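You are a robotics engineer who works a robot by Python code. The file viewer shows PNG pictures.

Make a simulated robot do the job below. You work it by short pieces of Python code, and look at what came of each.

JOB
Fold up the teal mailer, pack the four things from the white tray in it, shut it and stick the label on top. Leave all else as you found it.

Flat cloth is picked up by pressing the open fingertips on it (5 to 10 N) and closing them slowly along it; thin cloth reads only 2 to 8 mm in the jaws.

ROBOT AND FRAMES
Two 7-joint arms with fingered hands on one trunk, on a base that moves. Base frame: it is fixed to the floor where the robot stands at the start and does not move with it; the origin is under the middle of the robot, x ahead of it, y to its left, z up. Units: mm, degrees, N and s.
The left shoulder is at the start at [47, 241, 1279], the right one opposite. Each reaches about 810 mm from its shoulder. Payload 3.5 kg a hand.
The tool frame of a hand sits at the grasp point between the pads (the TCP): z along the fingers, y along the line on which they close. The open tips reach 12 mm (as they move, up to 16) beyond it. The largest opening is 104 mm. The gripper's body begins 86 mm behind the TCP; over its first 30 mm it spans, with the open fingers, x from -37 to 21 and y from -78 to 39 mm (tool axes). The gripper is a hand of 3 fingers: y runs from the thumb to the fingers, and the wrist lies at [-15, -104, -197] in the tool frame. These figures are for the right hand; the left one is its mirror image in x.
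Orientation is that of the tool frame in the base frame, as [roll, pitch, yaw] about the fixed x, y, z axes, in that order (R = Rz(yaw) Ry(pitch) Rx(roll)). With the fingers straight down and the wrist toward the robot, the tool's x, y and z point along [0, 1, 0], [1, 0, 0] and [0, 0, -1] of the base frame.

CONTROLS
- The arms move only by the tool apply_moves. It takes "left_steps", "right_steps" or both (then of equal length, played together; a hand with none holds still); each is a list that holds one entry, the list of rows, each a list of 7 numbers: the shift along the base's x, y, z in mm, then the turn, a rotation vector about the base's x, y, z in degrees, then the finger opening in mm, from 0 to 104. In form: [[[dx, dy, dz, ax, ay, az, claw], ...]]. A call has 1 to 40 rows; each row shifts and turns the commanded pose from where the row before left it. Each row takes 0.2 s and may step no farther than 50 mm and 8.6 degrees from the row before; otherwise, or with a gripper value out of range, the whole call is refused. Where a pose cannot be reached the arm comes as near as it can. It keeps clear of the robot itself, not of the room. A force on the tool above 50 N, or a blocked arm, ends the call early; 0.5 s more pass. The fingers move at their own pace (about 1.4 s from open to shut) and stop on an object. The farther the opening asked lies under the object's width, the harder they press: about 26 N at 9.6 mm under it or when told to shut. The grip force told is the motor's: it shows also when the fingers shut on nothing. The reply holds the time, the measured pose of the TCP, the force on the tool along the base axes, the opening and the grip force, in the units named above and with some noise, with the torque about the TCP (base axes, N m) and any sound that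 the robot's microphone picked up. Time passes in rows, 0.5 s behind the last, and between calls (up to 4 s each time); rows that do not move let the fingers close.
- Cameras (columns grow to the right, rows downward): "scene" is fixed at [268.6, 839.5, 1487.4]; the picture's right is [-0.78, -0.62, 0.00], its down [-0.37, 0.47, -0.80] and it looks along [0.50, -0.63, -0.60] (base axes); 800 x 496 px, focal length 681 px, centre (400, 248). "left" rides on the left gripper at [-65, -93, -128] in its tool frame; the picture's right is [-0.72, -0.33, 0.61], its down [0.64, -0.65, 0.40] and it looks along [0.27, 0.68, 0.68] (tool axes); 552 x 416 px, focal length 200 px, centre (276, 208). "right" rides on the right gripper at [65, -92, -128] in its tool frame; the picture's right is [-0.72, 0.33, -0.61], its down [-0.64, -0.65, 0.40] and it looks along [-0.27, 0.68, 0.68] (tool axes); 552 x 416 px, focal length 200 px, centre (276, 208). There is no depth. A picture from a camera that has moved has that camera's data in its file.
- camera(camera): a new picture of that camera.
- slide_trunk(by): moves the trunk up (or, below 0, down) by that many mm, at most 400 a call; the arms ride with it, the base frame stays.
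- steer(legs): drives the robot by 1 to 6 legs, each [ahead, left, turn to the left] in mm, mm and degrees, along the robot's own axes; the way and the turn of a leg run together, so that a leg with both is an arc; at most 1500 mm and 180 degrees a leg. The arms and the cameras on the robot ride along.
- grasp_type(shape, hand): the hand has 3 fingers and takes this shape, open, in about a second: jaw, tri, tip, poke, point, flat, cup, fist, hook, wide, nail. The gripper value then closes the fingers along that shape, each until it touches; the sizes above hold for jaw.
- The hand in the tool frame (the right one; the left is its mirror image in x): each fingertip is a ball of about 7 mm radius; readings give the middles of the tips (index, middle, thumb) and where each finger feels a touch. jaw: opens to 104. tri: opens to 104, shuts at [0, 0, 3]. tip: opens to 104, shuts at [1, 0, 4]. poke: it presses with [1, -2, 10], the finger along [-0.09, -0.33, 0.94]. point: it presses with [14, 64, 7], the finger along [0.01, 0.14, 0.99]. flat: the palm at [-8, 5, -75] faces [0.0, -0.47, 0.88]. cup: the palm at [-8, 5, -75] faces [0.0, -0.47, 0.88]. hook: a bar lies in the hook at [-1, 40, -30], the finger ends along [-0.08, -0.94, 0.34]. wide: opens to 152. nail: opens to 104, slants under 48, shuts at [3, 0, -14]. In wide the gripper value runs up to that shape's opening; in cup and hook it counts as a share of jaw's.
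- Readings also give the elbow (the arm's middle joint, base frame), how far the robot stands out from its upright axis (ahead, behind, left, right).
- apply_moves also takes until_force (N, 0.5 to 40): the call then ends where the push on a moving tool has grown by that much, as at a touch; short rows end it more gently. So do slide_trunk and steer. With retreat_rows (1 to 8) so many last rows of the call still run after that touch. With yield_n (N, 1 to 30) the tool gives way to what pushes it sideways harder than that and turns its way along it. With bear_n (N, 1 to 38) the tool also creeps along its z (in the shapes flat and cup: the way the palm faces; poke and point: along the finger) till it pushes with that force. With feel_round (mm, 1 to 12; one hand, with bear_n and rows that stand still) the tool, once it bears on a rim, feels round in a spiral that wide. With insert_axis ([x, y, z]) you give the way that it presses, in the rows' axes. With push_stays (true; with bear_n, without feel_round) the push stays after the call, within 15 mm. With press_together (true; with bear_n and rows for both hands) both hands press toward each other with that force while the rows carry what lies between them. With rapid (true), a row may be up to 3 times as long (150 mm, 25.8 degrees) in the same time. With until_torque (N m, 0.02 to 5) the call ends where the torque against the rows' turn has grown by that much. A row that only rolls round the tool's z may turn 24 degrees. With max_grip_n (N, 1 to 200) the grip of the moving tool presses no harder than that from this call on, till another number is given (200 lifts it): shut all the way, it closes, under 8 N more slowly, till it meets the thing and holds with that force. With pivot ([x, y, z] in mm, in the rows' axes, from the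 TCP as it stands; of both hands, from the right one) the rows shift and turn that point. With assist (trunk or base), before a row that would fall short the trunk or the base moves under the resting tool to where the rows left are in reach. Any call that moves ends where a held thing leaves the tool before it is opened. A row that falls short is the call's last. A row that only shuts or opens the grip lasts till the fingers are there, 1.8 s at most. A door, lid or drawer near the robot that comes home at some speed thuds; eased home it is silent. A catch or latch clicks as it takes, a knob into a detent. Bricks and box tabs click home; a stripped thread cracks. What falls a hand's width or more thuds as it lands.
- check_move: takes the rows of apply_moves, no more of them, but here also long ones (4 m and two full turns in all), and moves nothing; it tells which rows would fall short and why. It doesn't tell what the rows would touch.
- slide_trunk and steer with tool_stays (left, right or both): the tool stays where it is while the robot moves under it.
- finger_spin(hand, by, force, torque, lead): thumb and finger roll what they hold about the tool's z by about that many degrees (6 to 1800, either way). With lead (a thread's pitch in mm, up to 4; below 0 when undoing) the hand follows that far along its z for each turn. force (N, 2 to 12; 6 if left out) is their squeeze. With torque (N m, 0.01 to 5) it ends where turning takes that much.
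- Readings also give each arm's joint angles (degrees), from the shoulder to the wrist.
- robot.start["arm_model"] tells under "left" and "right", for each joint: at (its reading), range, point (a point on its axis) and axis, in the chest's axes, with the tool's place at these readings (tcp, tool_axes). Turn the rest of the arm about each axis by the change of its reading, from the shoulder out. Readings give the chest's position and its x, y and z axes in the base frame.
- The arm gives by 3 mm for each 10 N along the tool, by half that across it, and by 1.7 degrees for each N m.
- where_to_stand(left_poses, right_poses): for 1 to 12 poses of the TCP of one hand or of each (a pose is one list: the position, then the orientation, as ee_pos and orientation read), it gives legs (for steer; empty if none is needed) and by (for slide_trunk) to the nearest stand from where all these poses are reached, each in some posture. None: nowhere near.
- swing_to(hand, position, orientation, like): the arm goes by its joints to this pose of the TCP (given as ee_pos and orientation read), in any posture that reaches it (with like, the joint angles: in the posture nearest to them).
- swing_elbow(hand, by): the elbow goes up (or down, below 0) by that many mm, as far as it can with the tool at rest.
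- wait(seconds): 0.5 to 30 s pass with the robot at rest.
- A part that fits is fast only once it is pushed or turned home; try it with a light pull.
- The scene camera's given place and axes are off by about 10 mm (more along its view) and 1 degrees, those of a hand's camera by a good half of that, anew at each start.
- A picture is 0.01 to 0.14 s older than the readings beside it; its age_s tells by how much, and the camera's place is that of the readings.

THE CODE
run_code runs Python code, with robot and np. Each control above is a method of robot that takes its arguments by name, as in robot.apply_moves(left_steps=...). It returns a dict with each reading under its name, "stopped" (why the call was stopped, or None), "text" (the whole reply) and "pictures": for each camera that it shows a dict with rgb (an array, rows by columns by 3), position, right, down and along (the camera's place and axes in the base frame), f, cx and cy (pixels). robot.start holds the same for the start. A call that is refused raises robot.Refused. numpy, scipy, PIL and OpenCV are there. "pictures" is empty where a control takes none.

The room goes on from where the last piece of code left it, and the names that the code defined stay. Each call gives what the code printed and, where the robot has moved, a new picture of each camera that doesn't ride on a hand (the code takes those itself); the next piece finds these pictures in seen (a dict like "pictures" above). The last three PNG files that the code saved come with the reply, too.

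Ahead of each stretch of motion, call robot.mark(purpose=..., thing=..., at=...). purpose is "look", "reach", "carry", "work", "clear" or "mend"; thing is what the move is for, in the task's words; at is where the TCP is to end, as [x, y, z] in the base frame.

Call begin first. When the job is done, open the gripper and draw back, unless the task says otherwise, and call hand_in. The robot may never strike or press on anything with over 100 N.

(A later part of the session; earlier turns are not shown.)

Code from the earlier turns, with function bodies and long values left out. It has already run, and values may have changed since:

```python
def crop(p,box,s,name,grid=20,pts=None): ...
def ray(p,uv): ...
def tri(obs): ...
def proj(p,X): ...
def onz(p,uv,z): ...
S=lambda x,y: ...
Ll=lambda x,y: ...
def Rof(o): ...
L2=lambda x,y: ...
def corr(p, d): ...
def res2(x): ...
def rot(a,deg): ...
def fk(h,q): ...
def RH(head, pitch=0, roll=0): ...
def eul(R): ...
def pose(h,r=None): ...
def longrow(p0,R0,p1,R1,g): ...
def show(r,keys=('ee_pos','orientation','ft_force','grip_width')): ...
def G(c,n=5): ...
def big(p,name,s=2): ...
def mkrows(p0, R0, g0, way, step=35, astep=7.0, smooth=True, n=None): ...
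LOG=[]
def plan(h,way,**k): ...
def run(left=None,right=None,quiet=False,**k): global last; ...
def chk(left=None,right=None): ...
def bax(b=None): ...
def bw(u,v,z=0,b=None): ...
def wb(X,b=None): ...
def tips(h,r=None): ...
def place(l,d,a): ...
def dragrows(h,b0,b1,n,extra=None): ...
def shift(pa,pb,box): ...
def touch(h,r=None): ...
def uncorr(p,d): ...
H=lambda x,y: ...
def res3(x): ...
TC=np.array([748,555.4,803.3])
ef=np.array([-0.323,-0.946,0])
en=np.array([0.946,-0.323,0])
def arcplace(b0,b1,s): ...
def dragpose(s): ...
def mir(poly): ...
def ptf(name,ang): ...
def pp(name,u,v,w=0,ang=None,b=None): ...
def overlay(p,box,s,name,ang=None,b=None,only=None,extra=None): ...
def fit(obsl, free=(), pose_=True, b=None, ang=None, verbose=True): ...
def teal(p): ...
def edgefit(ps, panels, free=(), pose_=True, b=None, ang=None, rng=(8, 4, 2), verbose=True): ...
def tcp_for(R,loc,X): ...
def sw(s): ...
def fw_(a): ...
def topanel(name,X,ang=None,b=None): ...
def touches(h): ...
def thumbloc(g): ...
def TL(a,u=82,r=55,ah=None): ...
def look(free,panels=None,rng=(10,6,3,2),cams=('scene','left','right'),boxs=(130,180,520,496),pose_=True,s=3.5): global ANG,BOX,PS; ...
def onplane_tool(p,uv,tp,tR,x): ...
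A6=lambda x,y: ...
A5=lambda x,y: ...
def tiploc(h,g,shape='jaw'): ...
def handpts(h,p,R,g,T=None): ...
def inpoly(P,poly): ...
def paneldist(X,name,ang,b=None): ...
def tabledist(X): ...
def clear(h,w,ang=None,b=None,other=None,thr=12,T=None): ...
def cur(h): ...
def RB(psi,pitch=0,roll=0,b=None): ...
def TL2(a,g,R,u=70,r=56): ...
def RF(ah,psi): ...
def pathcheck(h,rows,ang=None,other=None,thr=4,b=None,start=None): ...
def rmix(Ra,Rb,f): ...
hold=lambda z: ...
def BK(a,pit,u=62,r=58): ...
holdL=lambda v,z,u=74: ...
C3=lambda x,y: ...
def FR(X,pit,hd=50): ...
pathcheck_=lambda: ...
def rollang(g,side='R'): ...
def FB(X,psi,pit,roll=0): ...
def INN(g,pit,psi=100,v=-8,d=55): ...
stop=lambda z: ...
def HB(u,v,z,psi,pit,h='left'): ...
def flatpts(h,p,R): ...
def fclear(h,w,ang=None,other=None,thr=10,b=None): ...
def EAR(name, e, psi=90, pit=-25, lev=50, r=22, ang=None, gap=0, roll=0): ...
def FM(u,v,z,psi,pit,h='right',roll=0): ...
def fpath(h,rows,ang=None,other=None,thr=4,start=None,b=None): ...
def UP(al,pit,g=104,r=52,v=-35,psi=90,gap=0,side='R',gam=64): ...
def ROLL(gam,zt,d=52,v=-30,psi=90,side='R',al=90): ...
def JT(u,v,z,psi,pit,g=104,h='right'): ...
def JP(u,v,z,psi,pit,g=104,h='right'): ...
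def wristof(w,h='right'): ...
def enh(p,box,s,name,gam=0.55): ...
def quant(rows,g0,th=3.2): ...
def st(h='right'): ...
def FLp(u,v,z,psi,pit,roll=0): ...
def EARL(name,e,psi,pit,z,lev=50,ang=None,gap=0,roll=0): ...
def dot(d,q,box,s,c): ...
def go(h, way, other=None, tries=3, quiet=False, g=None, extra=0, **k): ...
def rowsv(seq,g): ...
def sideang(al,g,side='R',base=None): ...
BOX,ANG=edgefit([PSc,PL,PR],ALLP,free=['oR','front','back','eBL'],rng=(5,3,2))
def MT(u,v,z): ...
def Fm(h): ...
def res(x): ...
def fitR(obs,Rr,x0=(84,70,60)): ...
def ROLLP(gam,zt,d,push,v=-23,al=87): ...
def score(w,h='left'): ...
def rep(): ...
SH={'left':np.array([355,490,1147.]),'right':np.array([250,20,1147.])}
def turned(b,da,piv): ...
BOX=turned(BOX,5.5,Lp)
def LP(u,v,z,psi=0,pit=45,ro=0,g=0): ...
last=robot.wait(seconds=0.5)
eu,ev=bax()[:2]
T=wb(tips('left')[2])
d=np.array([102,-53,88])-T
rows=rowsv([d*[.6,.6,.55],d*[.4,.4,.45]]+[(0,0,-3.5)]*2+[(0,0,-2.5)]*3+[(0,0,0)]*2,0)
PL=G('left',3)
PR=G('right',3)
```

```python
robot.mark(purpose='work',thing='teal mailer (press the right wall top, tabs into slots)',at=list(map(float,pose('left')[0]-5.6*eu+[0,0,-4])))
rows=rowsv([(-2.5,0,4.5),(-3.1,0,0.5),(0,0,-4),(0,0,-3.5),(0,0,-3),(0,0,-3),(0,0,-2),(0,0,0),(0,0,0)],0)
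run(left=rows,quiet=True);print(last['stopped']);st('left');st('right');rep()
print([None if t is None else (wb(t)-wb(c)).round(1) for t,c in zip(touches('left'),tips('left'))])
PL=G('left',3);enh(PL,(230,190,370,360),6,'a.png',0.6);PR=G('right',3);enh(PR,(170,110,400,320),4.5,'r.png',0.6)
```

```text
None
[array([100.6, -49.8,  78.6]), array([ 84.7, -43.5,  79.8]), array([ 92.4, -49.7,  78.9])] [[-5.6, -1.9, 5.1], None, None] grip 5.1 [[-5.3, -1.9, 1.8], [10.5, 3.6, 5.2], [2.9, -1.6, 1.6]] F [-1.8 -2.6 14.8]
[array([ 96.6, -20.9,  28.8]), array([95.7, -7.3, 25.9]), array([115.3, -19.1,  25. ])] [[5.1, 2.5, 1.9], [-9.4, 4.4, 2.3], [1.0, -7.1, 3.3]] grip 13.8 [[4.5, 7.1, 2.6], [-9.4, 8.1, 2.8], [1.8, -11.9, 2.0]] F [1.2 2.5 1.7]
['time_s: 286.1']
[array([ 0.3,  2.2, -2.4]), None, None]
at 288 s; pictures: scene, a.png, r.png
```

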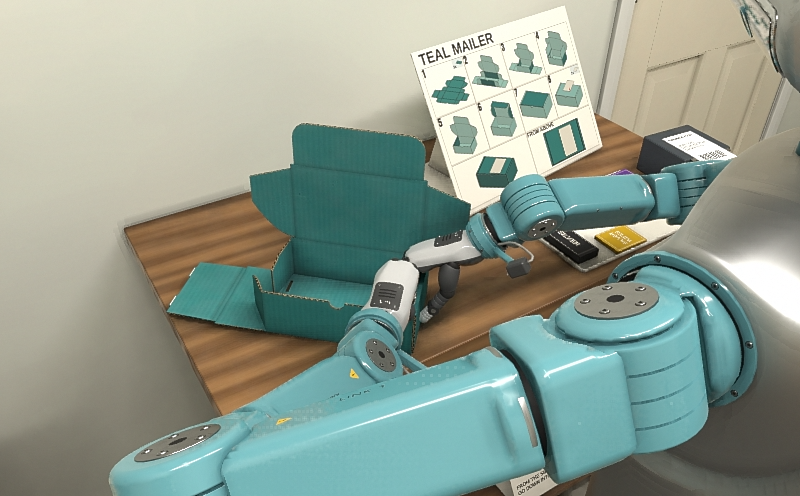

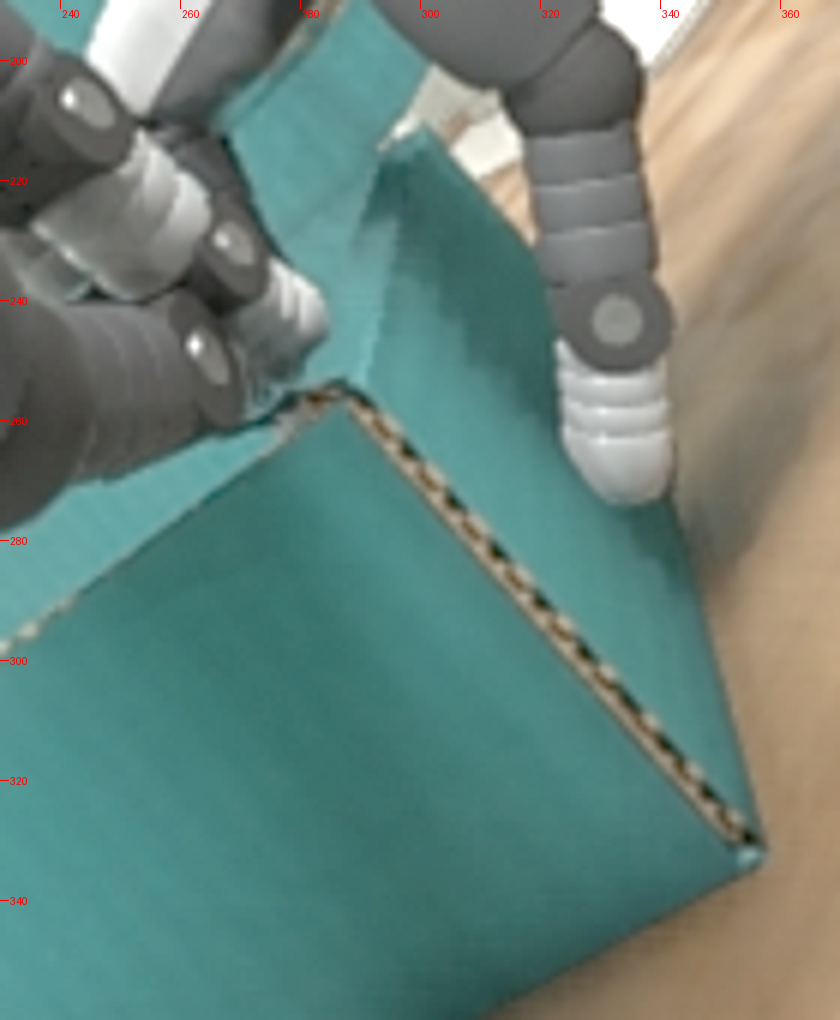

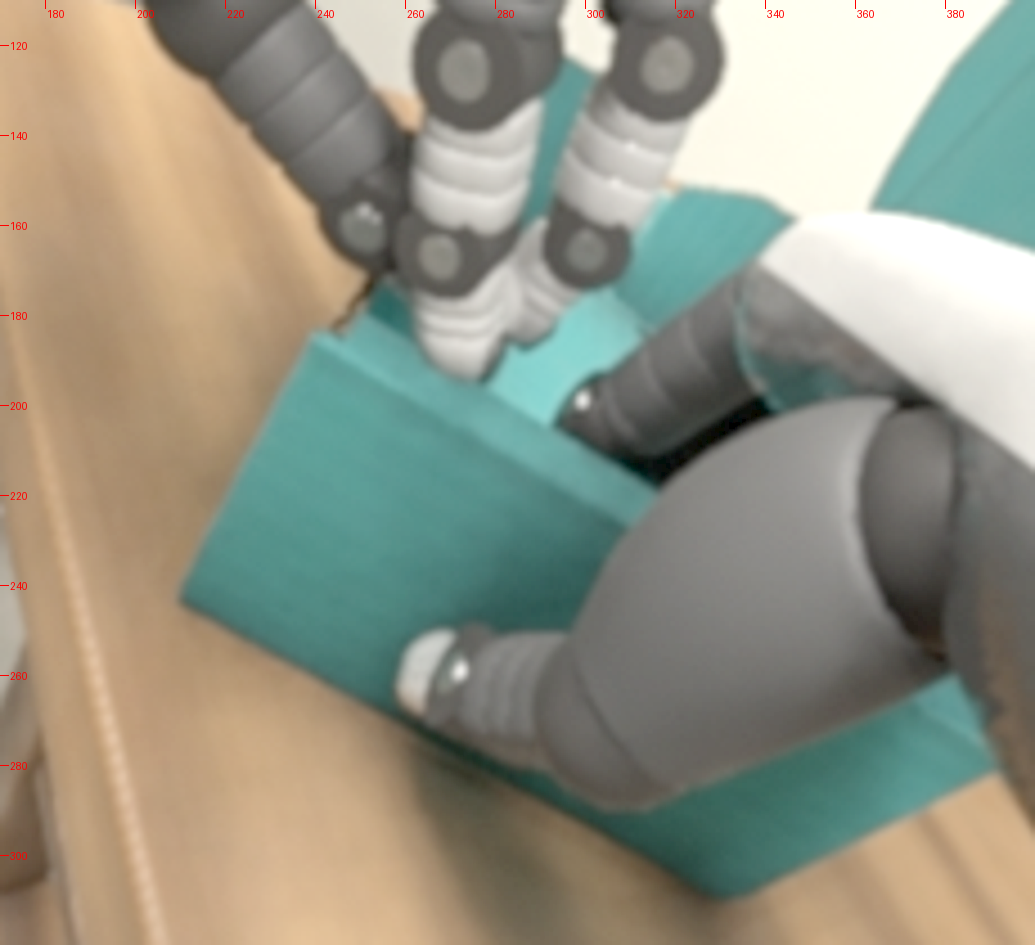

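```python
last=robot.wait(seconds=0.5);st('left');st('right');rep()
if touch('left') and last['left_ft_force'][2]>6:
    rows=rowsv([(0.3,0,-2)]*4+[(0,0,0)]*2,0)
    run(left=rows,right=[[0]*7]*6,quiet=True,max_grip_n=24);print(last['stopped']);st('left');st('right');rep()
print([None if t is None else (wb(t)-wb(c)).round(1) for t,c in zip(touches('left'),tips('left'))])
PL=G('left',3);enh(PL,(230,190,370,360),6,'a.png',0.6);PR=G('right',3);enh(PR,(170,110,400,320),4.5,'r.png',0.6)
```

```text
[array([100.4, -49.7,  78.6]), array([ 84.6, -43.4,  79.8]), array([ 92.2, -49.6,  78.9])] [[-7.8, -1.0, 5.4], None, None] grip 5.4 [[-5.3, -1.9, 1.8], [10.5, 3.6, 5.2], [2.9, -1.6, 1.6]] F [-0.8 -2.7 14.4]
[array([ 96.5, -20.7,  28.9]), array([95.5, -7.1, 26. ]), array([116. , -18.1,  23. ])] [[5.2, 2.1, 2.1], [-9.7, 1.4, 2.3], [0.7, -7.0, 1.9]] grip 14.4 [[4.5, 7.1, 2.6], [-9.4, 8.1, 2.8], [0.6, -13.1, 3.6]] F [1.3 2.5 0.7]
['time_s: 290.5']
None
[array([103.3, -48.7,  79.2]), array([ 87.1, -44.3,  80.3]), array([ 94.8, -50.5,  79.3])] [[-7.7, 1.6, 7.2], None, None] grip 5.1 [[-5.7, -0.4, 2.9], [10.5, 3.6, 5.2], [2.9, -1.6, 1.6]] F [-2.  -7.9 27.7]
[array([ 98.2, -23. ,  29.2]), array([97.6, -6.6, 25.9]), array([116.1, -17.5,  23.4])] [[6.1, 1.4, 1.7], [-10.2, 1.8, 1.7], [1.0, -6.9, 2.7]] grip 24.5 [[6.7, 6.0, 2.7], [-10.0, 6.7, 2.7], [0.0, -12.4, 3.4]] F [2.  3.5 0.6]
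['time_s: 292.0']
[array([ 2. ,  4.4, -1.8]), None, None]
at 294 s; pictures: scene, a.png, r.png
```

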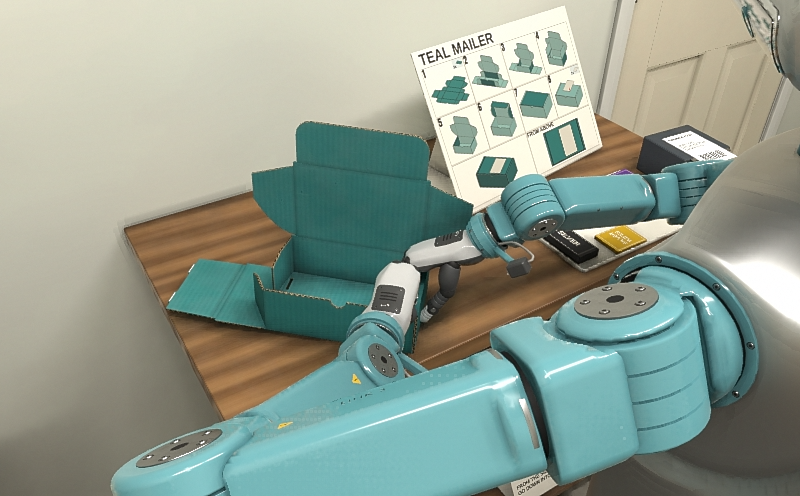

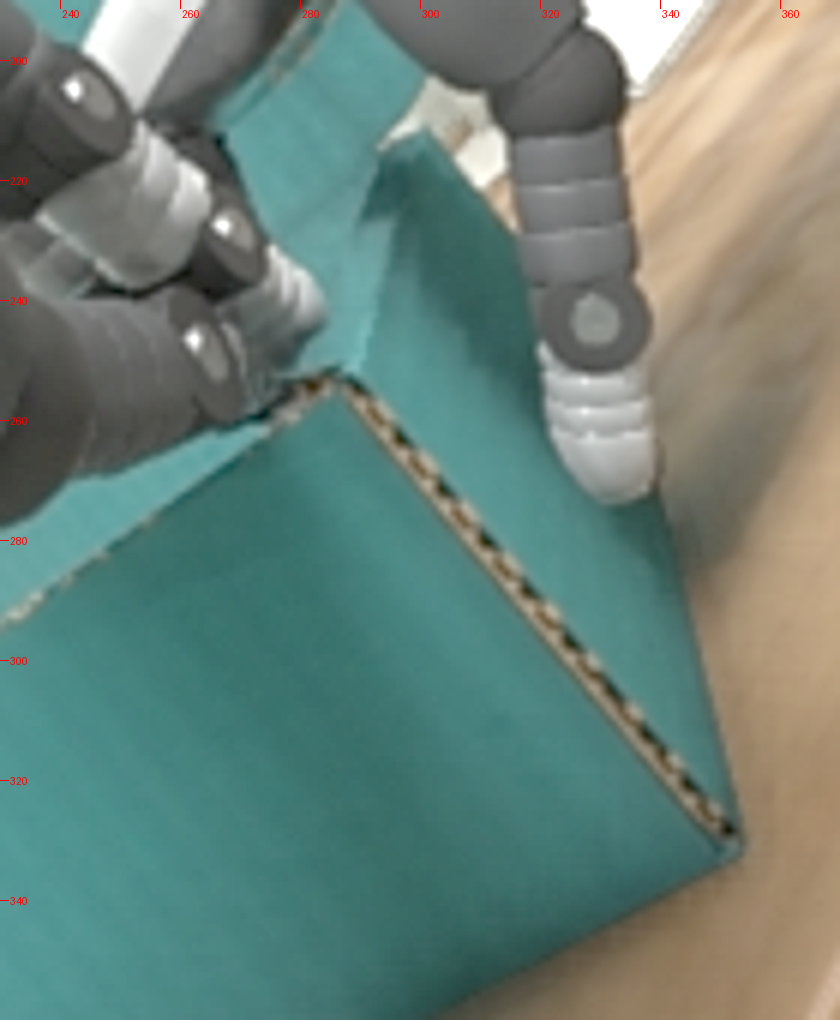

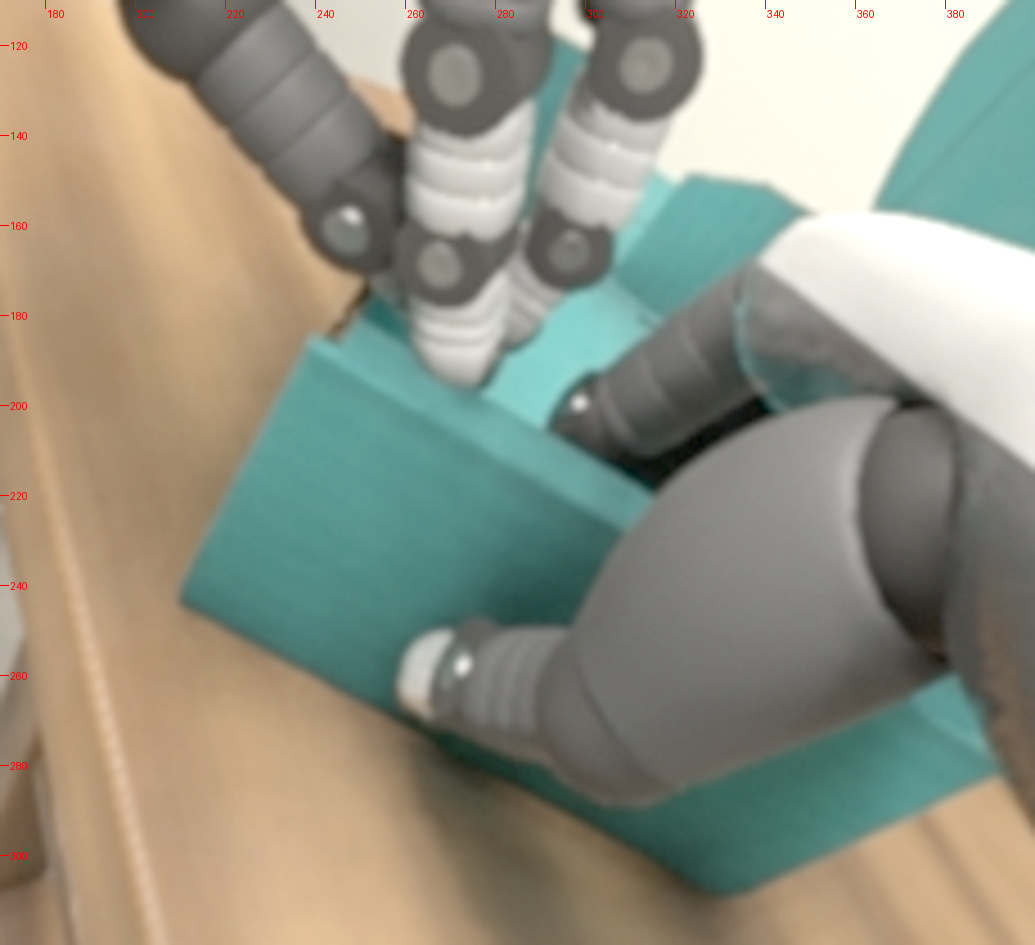

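```python
ks=set()
for l in LOG: ks|=set(l.keys())
print(sorted(ks))
print(last['text'])
PL=G('left',4);enh(PL,(255,230,315,290),16,'a.png',0.6)
```

```text
['chest axes', 'chest position', "left joints allow a turn about the tool's z of", 'left_ee_pos', 'left_elbow', 'left_fingertips', 'left_ft_force', 'left_ft_torque', 'left_grip_force', 'left_grip_width', 'left_joint angles', 'left_mean force', 'left_orientation', 'left_shape', 'left_still pressing with', 'left_touch', 'pictures', "right joints allow a turn about the tool's z of", 'right_ee_pos', 'right_elbow', 'right_fingertips', 'right_ft_force', 'right_ft_torque', 'right_grip_force', 'right_grip_width', 'right_joint angles', 'right_mean force', 'right_orientation', 'right_shape', 'right_still pressing with', 'right_touch', 'robot x, y, heading', 'stands out', 'stopped', 'stopped in row 1 (left hand)', 'stopped in row 10 (right hand)', 'stopped in row 4 (left hand)', 'stopped in row 4 (right hand)', 'stopped in row 5 (left hand)', 'stopped in row 5 (right hand)', 'stopped in row 6 (left hand)', 'stopped in row 6 (right hand)', 'stopped in row 7 (right hand)', 'stopped in row 9 (right hand)', 'text', 'time_s', 'trunk travel left (down, up)']
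time_s: 292.0
left_ee_pos: [697.4, 291.4, 884.9]
left_orientation: [136.6, 0.0, 29.2]
left_ft_force: [-2.1, 7.9, 27.7]
left_mean force: [-2.39, 8.81, 27.52]
left_ft_torque: [-0.28, 0.15, -0.09]
left_grip_width: 0.0
left_grip_force: 5.1
left_shape: wide
left_fingertips: [[-5.7, -0.4, 2.9], [10.5, 3.6, 5.2], [2.9, -1.6, 1.6]]
left_touch: [[-7.7, 1.6, 7.2], -, -]
left_joint angles: [75.0, 67.6, -104.1, 125.5, -67.3, -21.8, 130.8]
left_elbow: [536.7, 725.3, 1078.7]
right_ee_pos: [707.8, 258.0, 832.5]
right_orientation: [168.1, -11.9, 118.5]
right_ft_force: [-0.1, -4.0, 0.6]
right_mean force: [-0.56, -3.47, 0.71]
right_ft_torque: [-0.06, 0.06, -0.01]
right_grip_width: 5.7
right_grip_force: 24.5
right_shape: jaw
right_fingertips: [[6.7, 6.0, 2.7], [-10.0, 6.7, 2.7], [0.0, -12.4, 3.4]]
right_touch: [[6.1, 1.4, 1.7], [-10.2, 1.8, 1.7], [1.0, -6.9, 2.7]]
right_joint angles: [60.8, 17.2, -72.9, 102.8, 30.8, -55.6, 46.0]
right_elbow: [463.2, -96.2, 960.1]
left joints allow a turn about the tool's z of: [10.0, -140.0]
right joints allow a turn about the tool's z of: [90.0, -30.0]
trunk travel left (down, up): [-244.0, 510.0]
robot x, y, heading: [218.0, 272.4, -12.9]
stands out: [526.0, 240.0, 576.0, 363.0]
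chest position: [281.3, 259.3, 1148.8]
chest axes: [[0.9599, -0.2184, -0.1758], [0.2218, 0.9751, 0.0], [0.1714, -0.039, 0.9844]]
at 297 s; pictures: a.png
```

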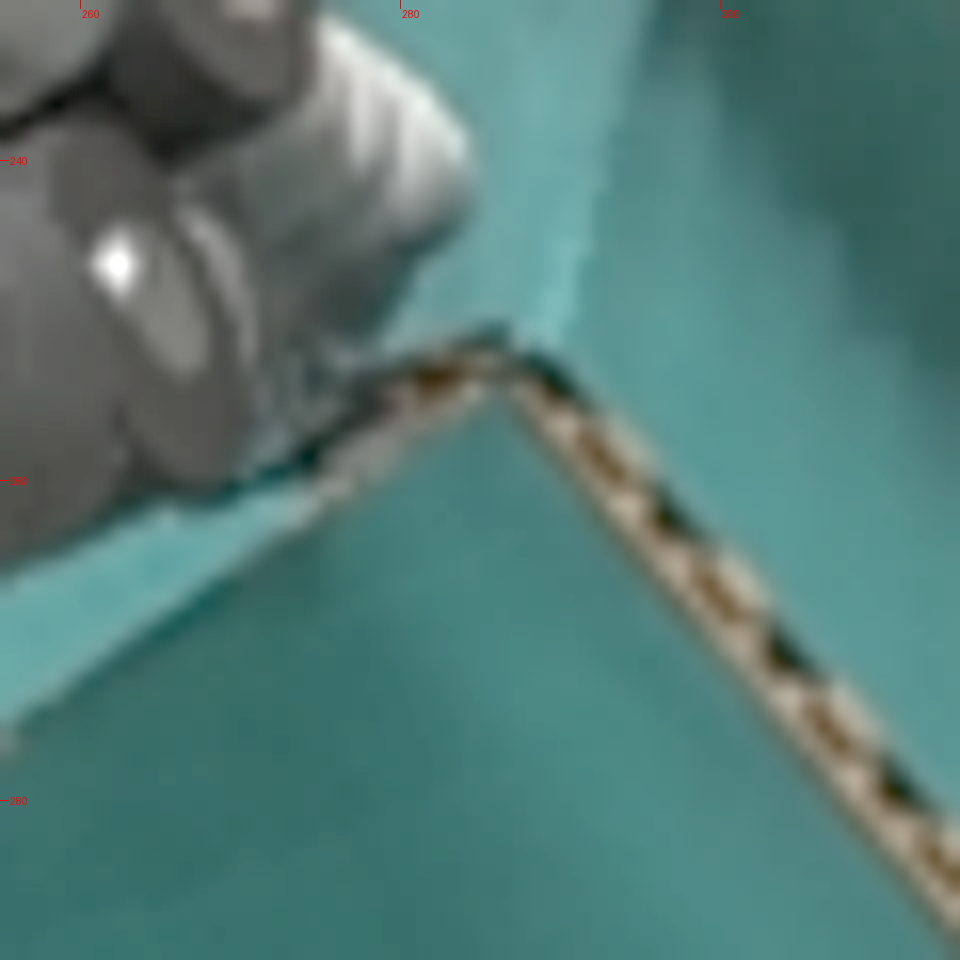

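```python
robot.mark(purpose='work',thing='teal mailer (check that the right inner wall stays)',at=list(map(float,pose('left')[0]+[0,0,6])))
rows=rowsv([(0,0,0),(0,0,0),(0,0,0),(-0.5,0,8),(-0.5,0,8),(0,0,5),(0,0,0),(0,0,0)],0)
run(left=rows,right=[[0]*6+[20.]]*8,quiet=True);print(last['stopped']);st('left');st('right');rep()
PL=G('left',1);enh(PL,(230,190,370,360),6,'a.png',0.6);PR=G('right',1);enh(PR,(170,110,400,320),4.5,'r.png',0.6)
```

```text
None
[array([103.7, -47.9,  83.7]), array([ 87. , -41.8,  86.6]), array([ 94.7, -48.3,  88. ])] None grip 17.2 [[-6.2, -1.9, 2.7], [10.5, 4.6, 4.7], [2.9, 0.7, -0.7]] F [1.  0.1 0.2]
[array([ 87.1, -24.1,  28.8]), array([87.5, -7. , 26.7]), array([122.5, -19.9,  21.5])] None grip 0.0 [[5.8, 16.9, 4.4], [-11.3, 17.0, 2.8], [0.0, -19.0, 3.1]] F [-0.2  0.1  0.1]
['time_s: 300.4']
at 300 s; pictures: scene, a.png, r.png
```

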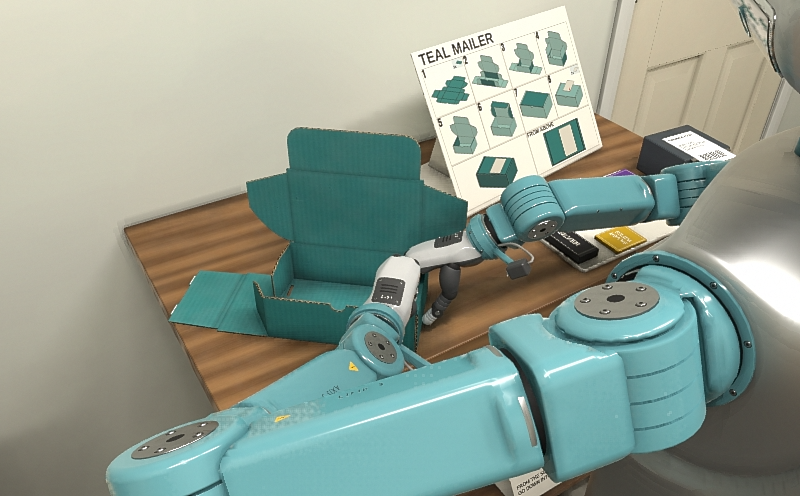

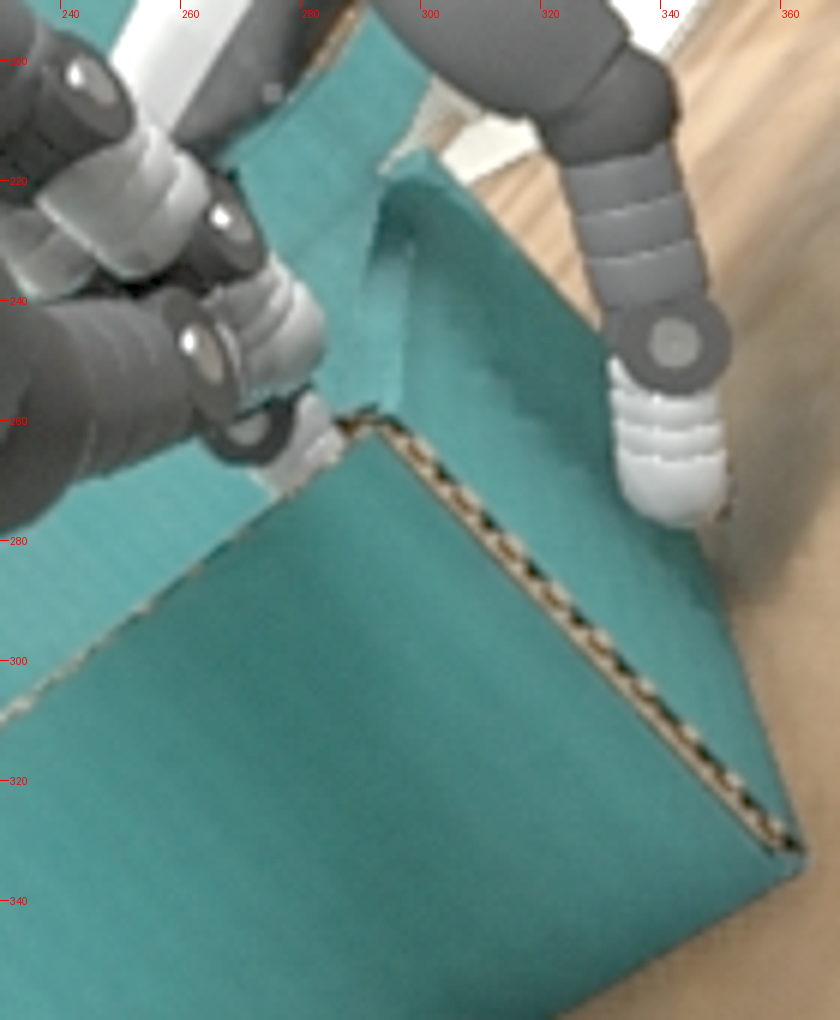

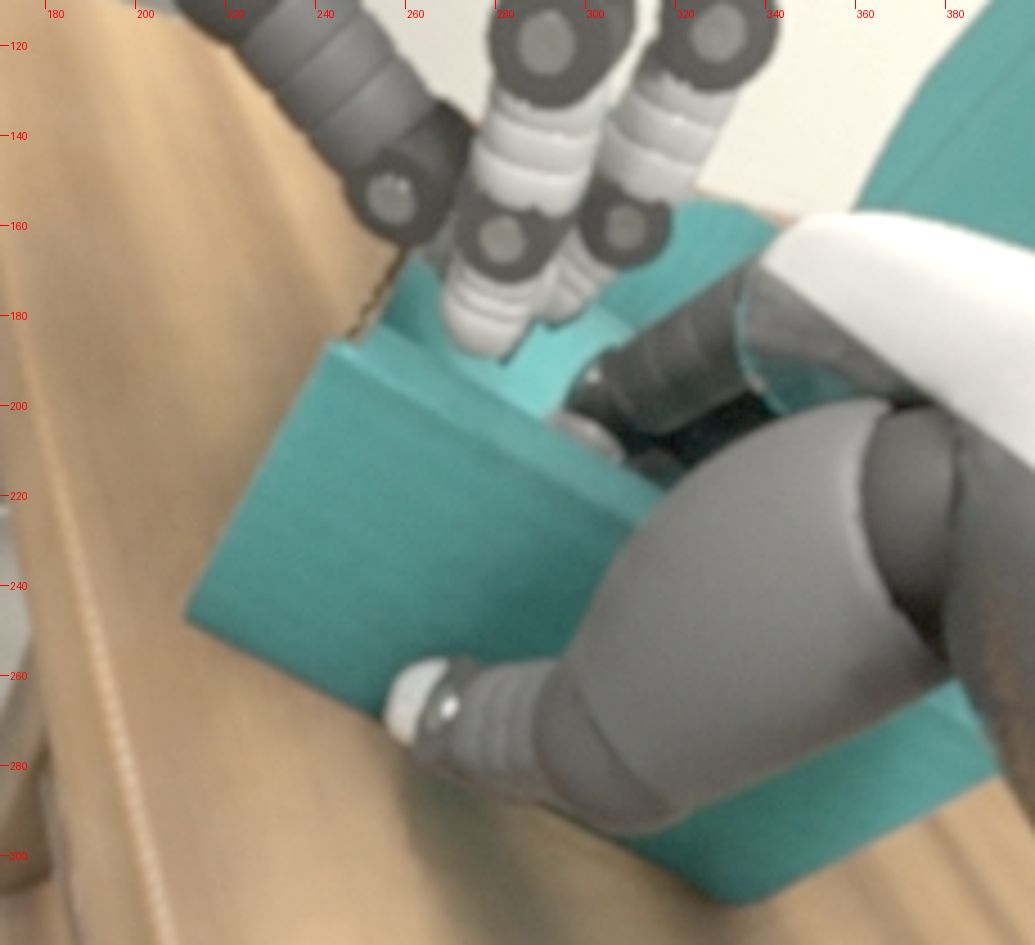

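```python
ANG.update(sR=74,iR=106)
look(('front','back'),panels=['base','front','back','lid','tuck','wL','wR','oL','iL','oR'],rng=(6,4,3,2))
eu,ev=bax()[:2];st('left');st('right')
L=PS['left'];Rr=PS['right']
ex=[pp('sR',188,-62.5,-2.5),pp('oR',181.3,-67.5,-2.5),pp('oR',107.5,-67.5,-2.5),tips('left')[0]]
print(proj(L,np.array(ex)).round(1),proj(Rr,np.array(ex)).round(1))
overlay(L,(255,215,325,285),14,'a.png',only=[],extra=ex);overlay(Rr,(225,155,305,215),13,'r.png',only=[],extra=ex)
print([wb(x).round(1) for x in ex])
```

```text
edgefit [805.2 292.9 803.3] -59.85 {'front': np.float64(88.3), 'back': np.float64(91.6)} n [303, 201, 150] med 0.78
[array([100.2, -50.5,  83.7]), array([ 83.6, -44. ,  86.6]), array([ 91.1, -50.7,  88. ])] None grip 17.2 [[-6.2, -1.9, 2.7], [10.5, 4.6, 4.7], [2.9, 0.7, -0.7]] F [1.  0.1 0.2]
[array([ 84.1, -26.2,  28.8]), array([84.8, -9.2, 26.7]), array([119.6, -22.9,  21.5])] None grip 0.0 [[5.8, 16.9, 4.4], [-11.3, 17.0, 2.8], [0.0, -19.0, 3.1]] F [-0.2  0.1  0.1]
[[286.9 259.3]
 [297.1 259.4]
 [367.5 334.8]
 [280.1 245.7]] [[256.1 182.7]
 [244.5 187.3]
 [209.8 248.4]
 [277.5 182.4]]
[array([101.4, -62.5,  75.6]), array([108.8, -67.5,  72.5]), array([108.8, -67.5,  -1.2]), array([100.2, -50.5,  83.7])]
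at 300 s; pictures: l.png, a.png, r.png
```

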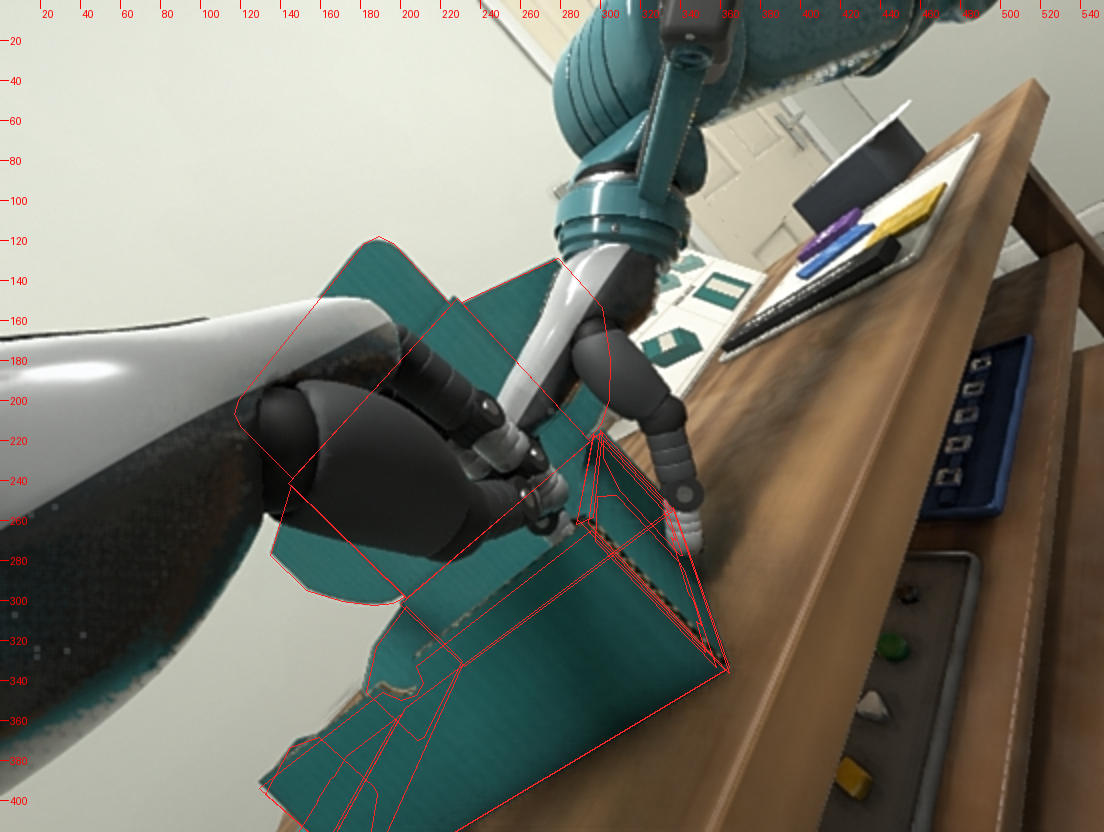

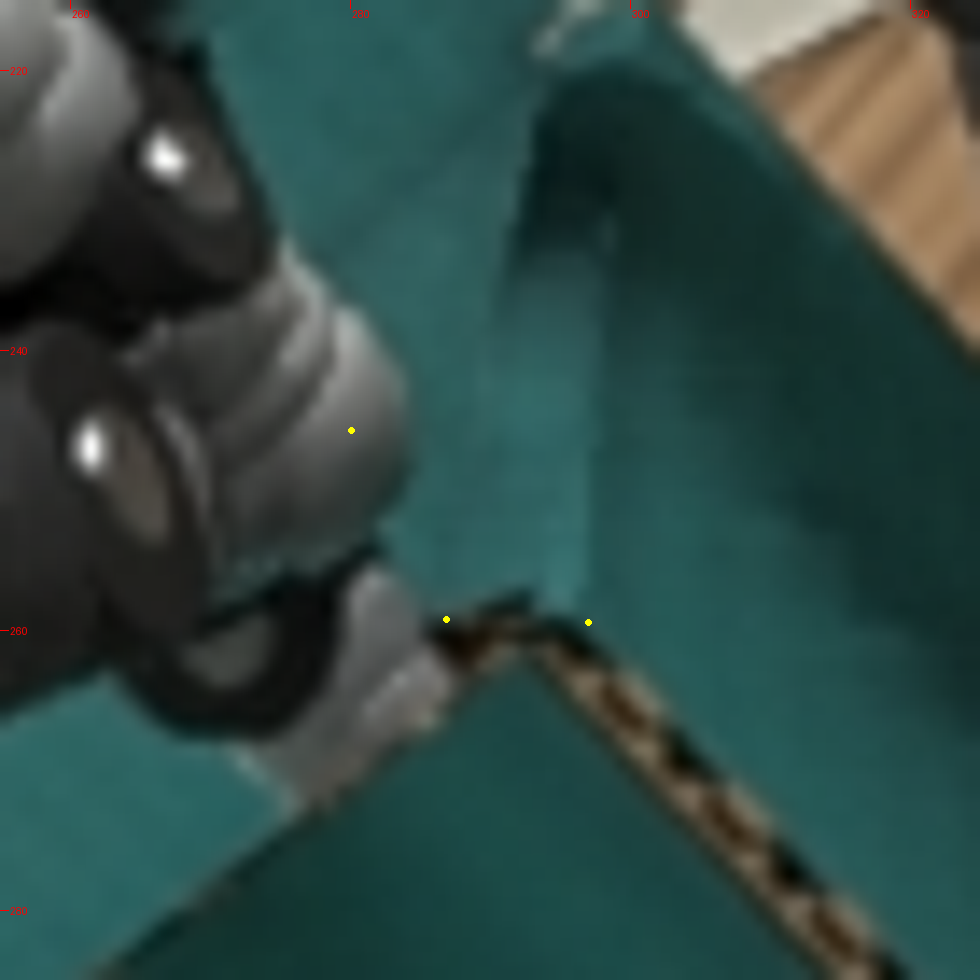

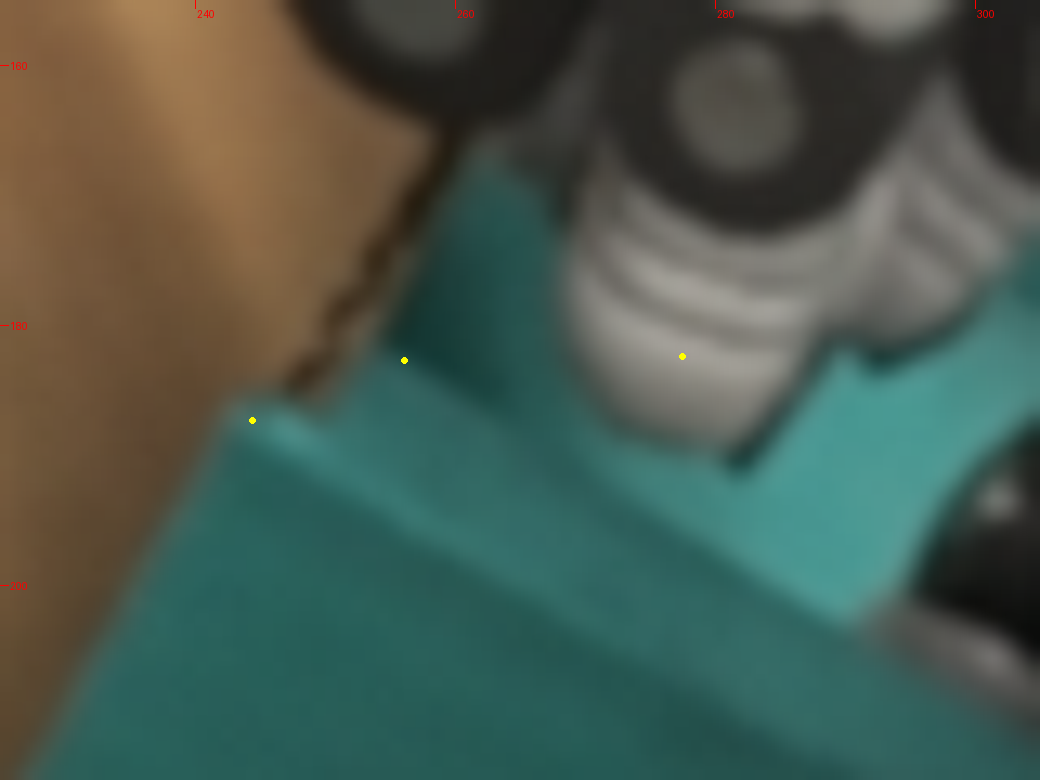

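```python
robot.mark(purpose='work',thing='teal mailer (press the right wall top, tabs into slots)',at=list(map(float,pose('left')[0]+[0,0,-6])))
rows=rowsv([(1.2,0,-3),(0,-0.6,-4),(0,-0.8,-4),(0,-0.8,-3.5),(0,-0.8,-3),(0,0,0),(0,0,0)],0)
run(left=rows,right=rowsv([(1,0,0),(1,0,0)],20),quiet=True);print(last['stopped']);st('left');st('right');rep()
def snd(r=None):
    r=r or last
    return [l for l in r['text'].split('\n') if 'ound' in l or 'lick' in l or 'hear' in l]
r_=robot.camera(camera='left');print(r_['text']);enh(r_['pictures']['left'],(255,215,325,285),14,'a.png',0.6)
if not snd() and not snd(r_):
    run(right=[[0]*7]*7,quiet=True,max_grip_n=12);print(last['stopped']);st('left');st('right');rep()
    r_=robot.camera(camera='left');print(r_['text']);enh(r_['pictures']['left'],(255,215,325,285),14,'l.png',0.6)
```

```text
None
[array([101.2, -50.5,  77. ]), array([ 83.4, -47.8,  76.1]), array([ 91.7, -53.3,  79.2])] None grip 5.2 [[-6.1, 1.8, 3.5], [11.8, 2.9, 5.7], [3.4, 1.1, -0.2]] F [-0.2 -2.1 20. ]
[array([ 86.3, -23.3,  29.1]), array([87. , -6.3, 27. ]), array([121.7, -20. ,  21.8])] None grip 0.1 [[5.8, 16.9, 4.4], [-11.3, 17.0, 2.8], [0.0, -19.0, 3.1]] F [-0.4 -0.  -0.2]
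['time_s: 303.0']
taken
None
[array([ 99.1, -50.5,  77. ]), array([ 81.9, -46.4,  76.7]), array([ 90.2, -51.9,  79.8])] None grip 5.1 [[-5.5, 0.3, 2.9], [11.8, 2.9, 5.7], [3.4, 1.1, -0.2]] F [-0.2 -1.5 16.1]
[array([ 95. , -25.6,  27.4]), array([ 94.9, -10.2,  24.1]), array([114.7, -20.8,  22.7])] [[5.6, 1.5, 3.6], [-11.2, 2.6, 2.6], [0.0, -7.4, 4.4]] grip 11.9 [[5.8, 7.5, 4.0], [-9.9, 8.0, 4.1], [-0.4, -12.3, 3.4]] F [1.7 0.1 0.3]
['time_s: 305.9', 'heard: click, click']
taken
at 306 s; pictures: scene, a.png, l.png
```

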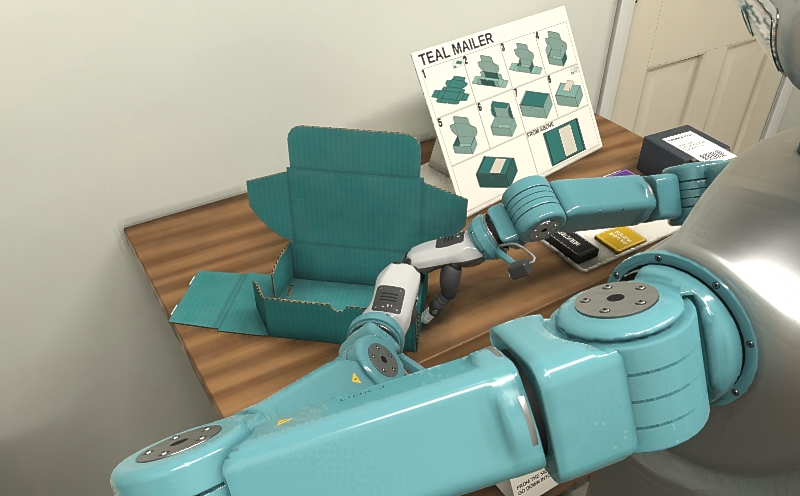

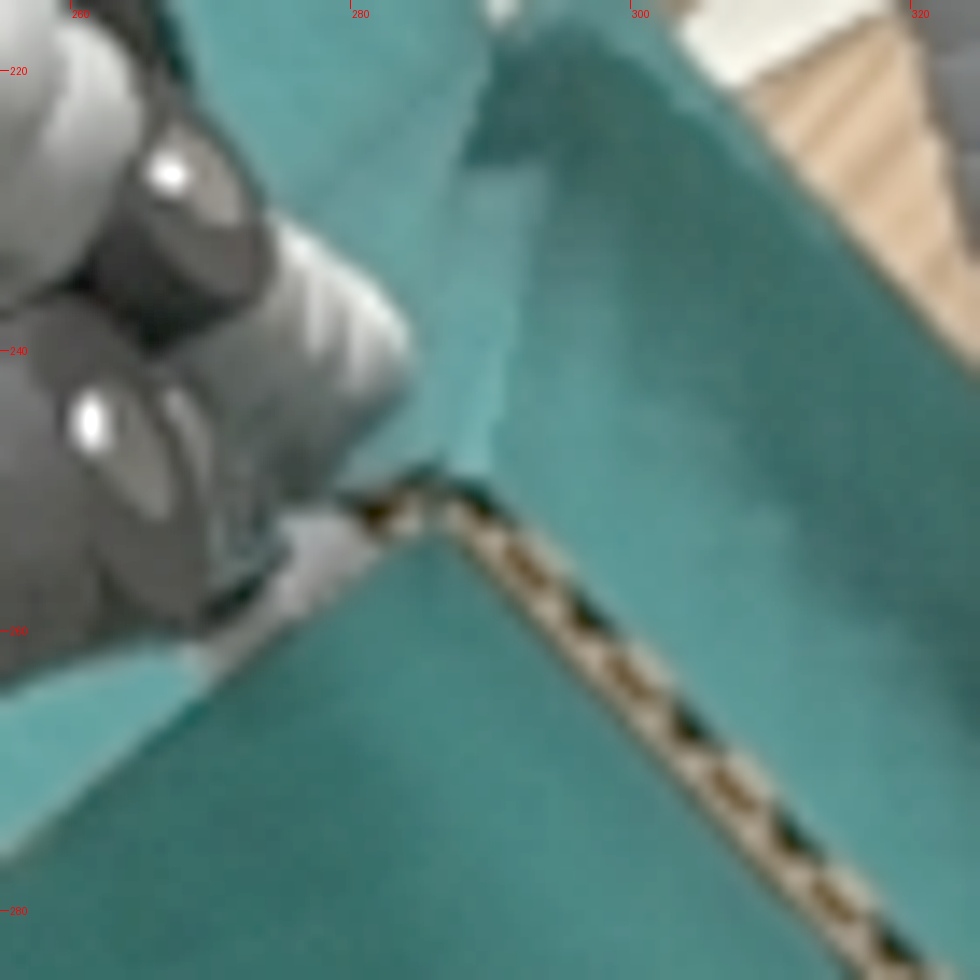

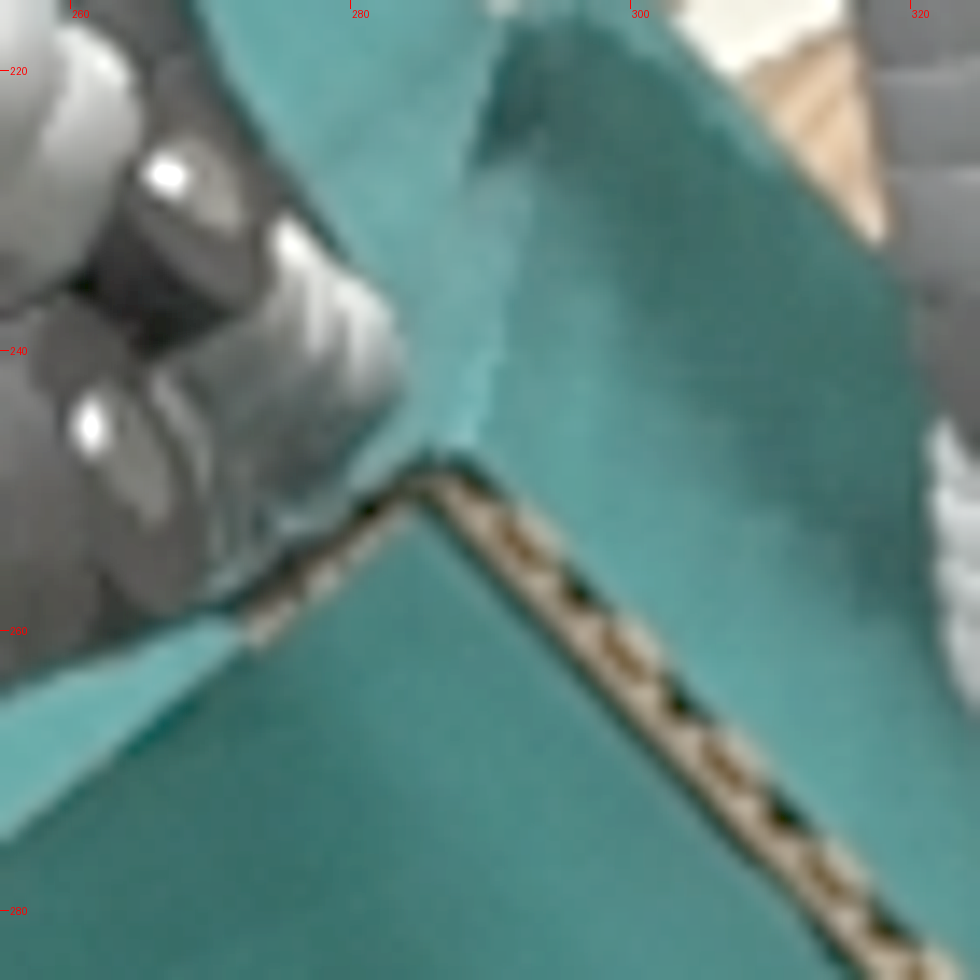

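```python
ANG.update(sR=90,iR=90,oR=90)
look(('front','back','eFL','eBL'),panels=['base','front','back','lid','tuck','wL','wR','oL','iL','oR','eFL','eBL'],rng=(4,3,2))
eu,ev=bax()[:2];st('left');st('right')
print('cabinet foot',onz(PS['right'],(140,190),0) if True else None)
def ld(X): X=np.array(X)[:2]-TC[:2];return np.array([X@ef[:2],X@en[:2]]).round(0)
print(ld(BOX['c']),TC,ef,en)
def carry(h,b0,b1):
    p,R=pose(h);Q=rot([0,0,1],b1['a']-b0['a']);return (b1['c']+Q@(p-b0['c']),Q@R,0)
for l,d0,a in ((330,95,5),(350,100,10),(370,100,10),(370,105,15)):
    B=place(l,d0,a);w=carry('right',BOX,B)
    rows=plan('right',[w]);t=robot.check_move(right_steps=[rows])['text'].split('\n')[0]
    print(l,d0,a,B['c'].round(0),'wrist',wristof(w).round(0),round(np.linalg.norm(wristof(w)-SH['right'])),t[:200],[ld(bw(u,v,0,b=B))[1] for u,v in ((-107,-67),(-212,-25),(-243,-25),(0,-25))],bw(160,67,0,b=B).round(0))
```

```text
edgefit [805.4 292.  803.3] -59.07 {'front': np.float64(88.0), 'back': np.float64(90.7), 'eFL': np.float64(53.9), 'eBL': np.float64(79.6)} n [322, 221, 170] med 0.73
[array([ 98.1, -52.7,  77. ]), array([ 80.9, -48.4,  76.7]), array([ 89.1, -53.9,  79.8])] None grip 5.1 [[-5.5, 0.3, 2.9], [11.8, 2.9, 5.7], [3.4, 1.1, -0.2]] F [-0.2 -1.5 16.1]
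[array([ 94.3, -27.7,  27.4]), array([ 94.4, -12.4,  24.1]), array([114. , -23.2,  22.7])] [[5.6, 1.5, 3.6], [-11.2, 2.6, 2.6], [0.0, -7.4, 4.4]] grip 11.9 [[5.8, 7.5, 4.0], [-9.9, 8.0, 4.1], [-0.4, -12.3, 3.4]] F [1.7 0.1 0.3]
cabinet foot [1030.40960017 1101.82611669   -0.        ]
[231. 139.] [748.  555.4 803.3] [-0.323 -0.946  0.   ] [ 0.946 -0.323  0.   ]
330 95 5 [731. 213. 803.] wrist [776. -32. 996.] 549 every row is in reach [np.float64(-10.0), np.float64(-14.0), np.float64(-26.0), np.float64(72.0)] [812.  59. 803.]
350 100 10 [730. 192. 803.] wrist [795. -47. 996.] 570 every row is in reach [np.float64(-10.0), np.float64(-24.0), np.float64(-39.0), np.float64(78.0)] [823.  46. 803.]
370 100 10 [723. 173. 803.] wrist [789. -66. 996.] 566 every row is in reach [np.float64(-10.0), np.float64(-24.0), np.float64(-39.0), np.float64(78.0)] [817.  27. 803.]
370 105 15 [728. 171. 803.] wrist [814. -61. 996.] 589 right hand would fall short: row 11 (row 11: the arm is stretched; short by 8.0 mm and 3.0 degrees; the last pose is in reach with the trunk moved by -100.0 mm; with assist the robot looks for a place [np.float64(-10.0), np.float64(-34.0), np.float64(-51.0), np.float64(84.0)] [834.  34. 803.]
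at 312 s; pictures: scene, a.png, l.png, r.png
```

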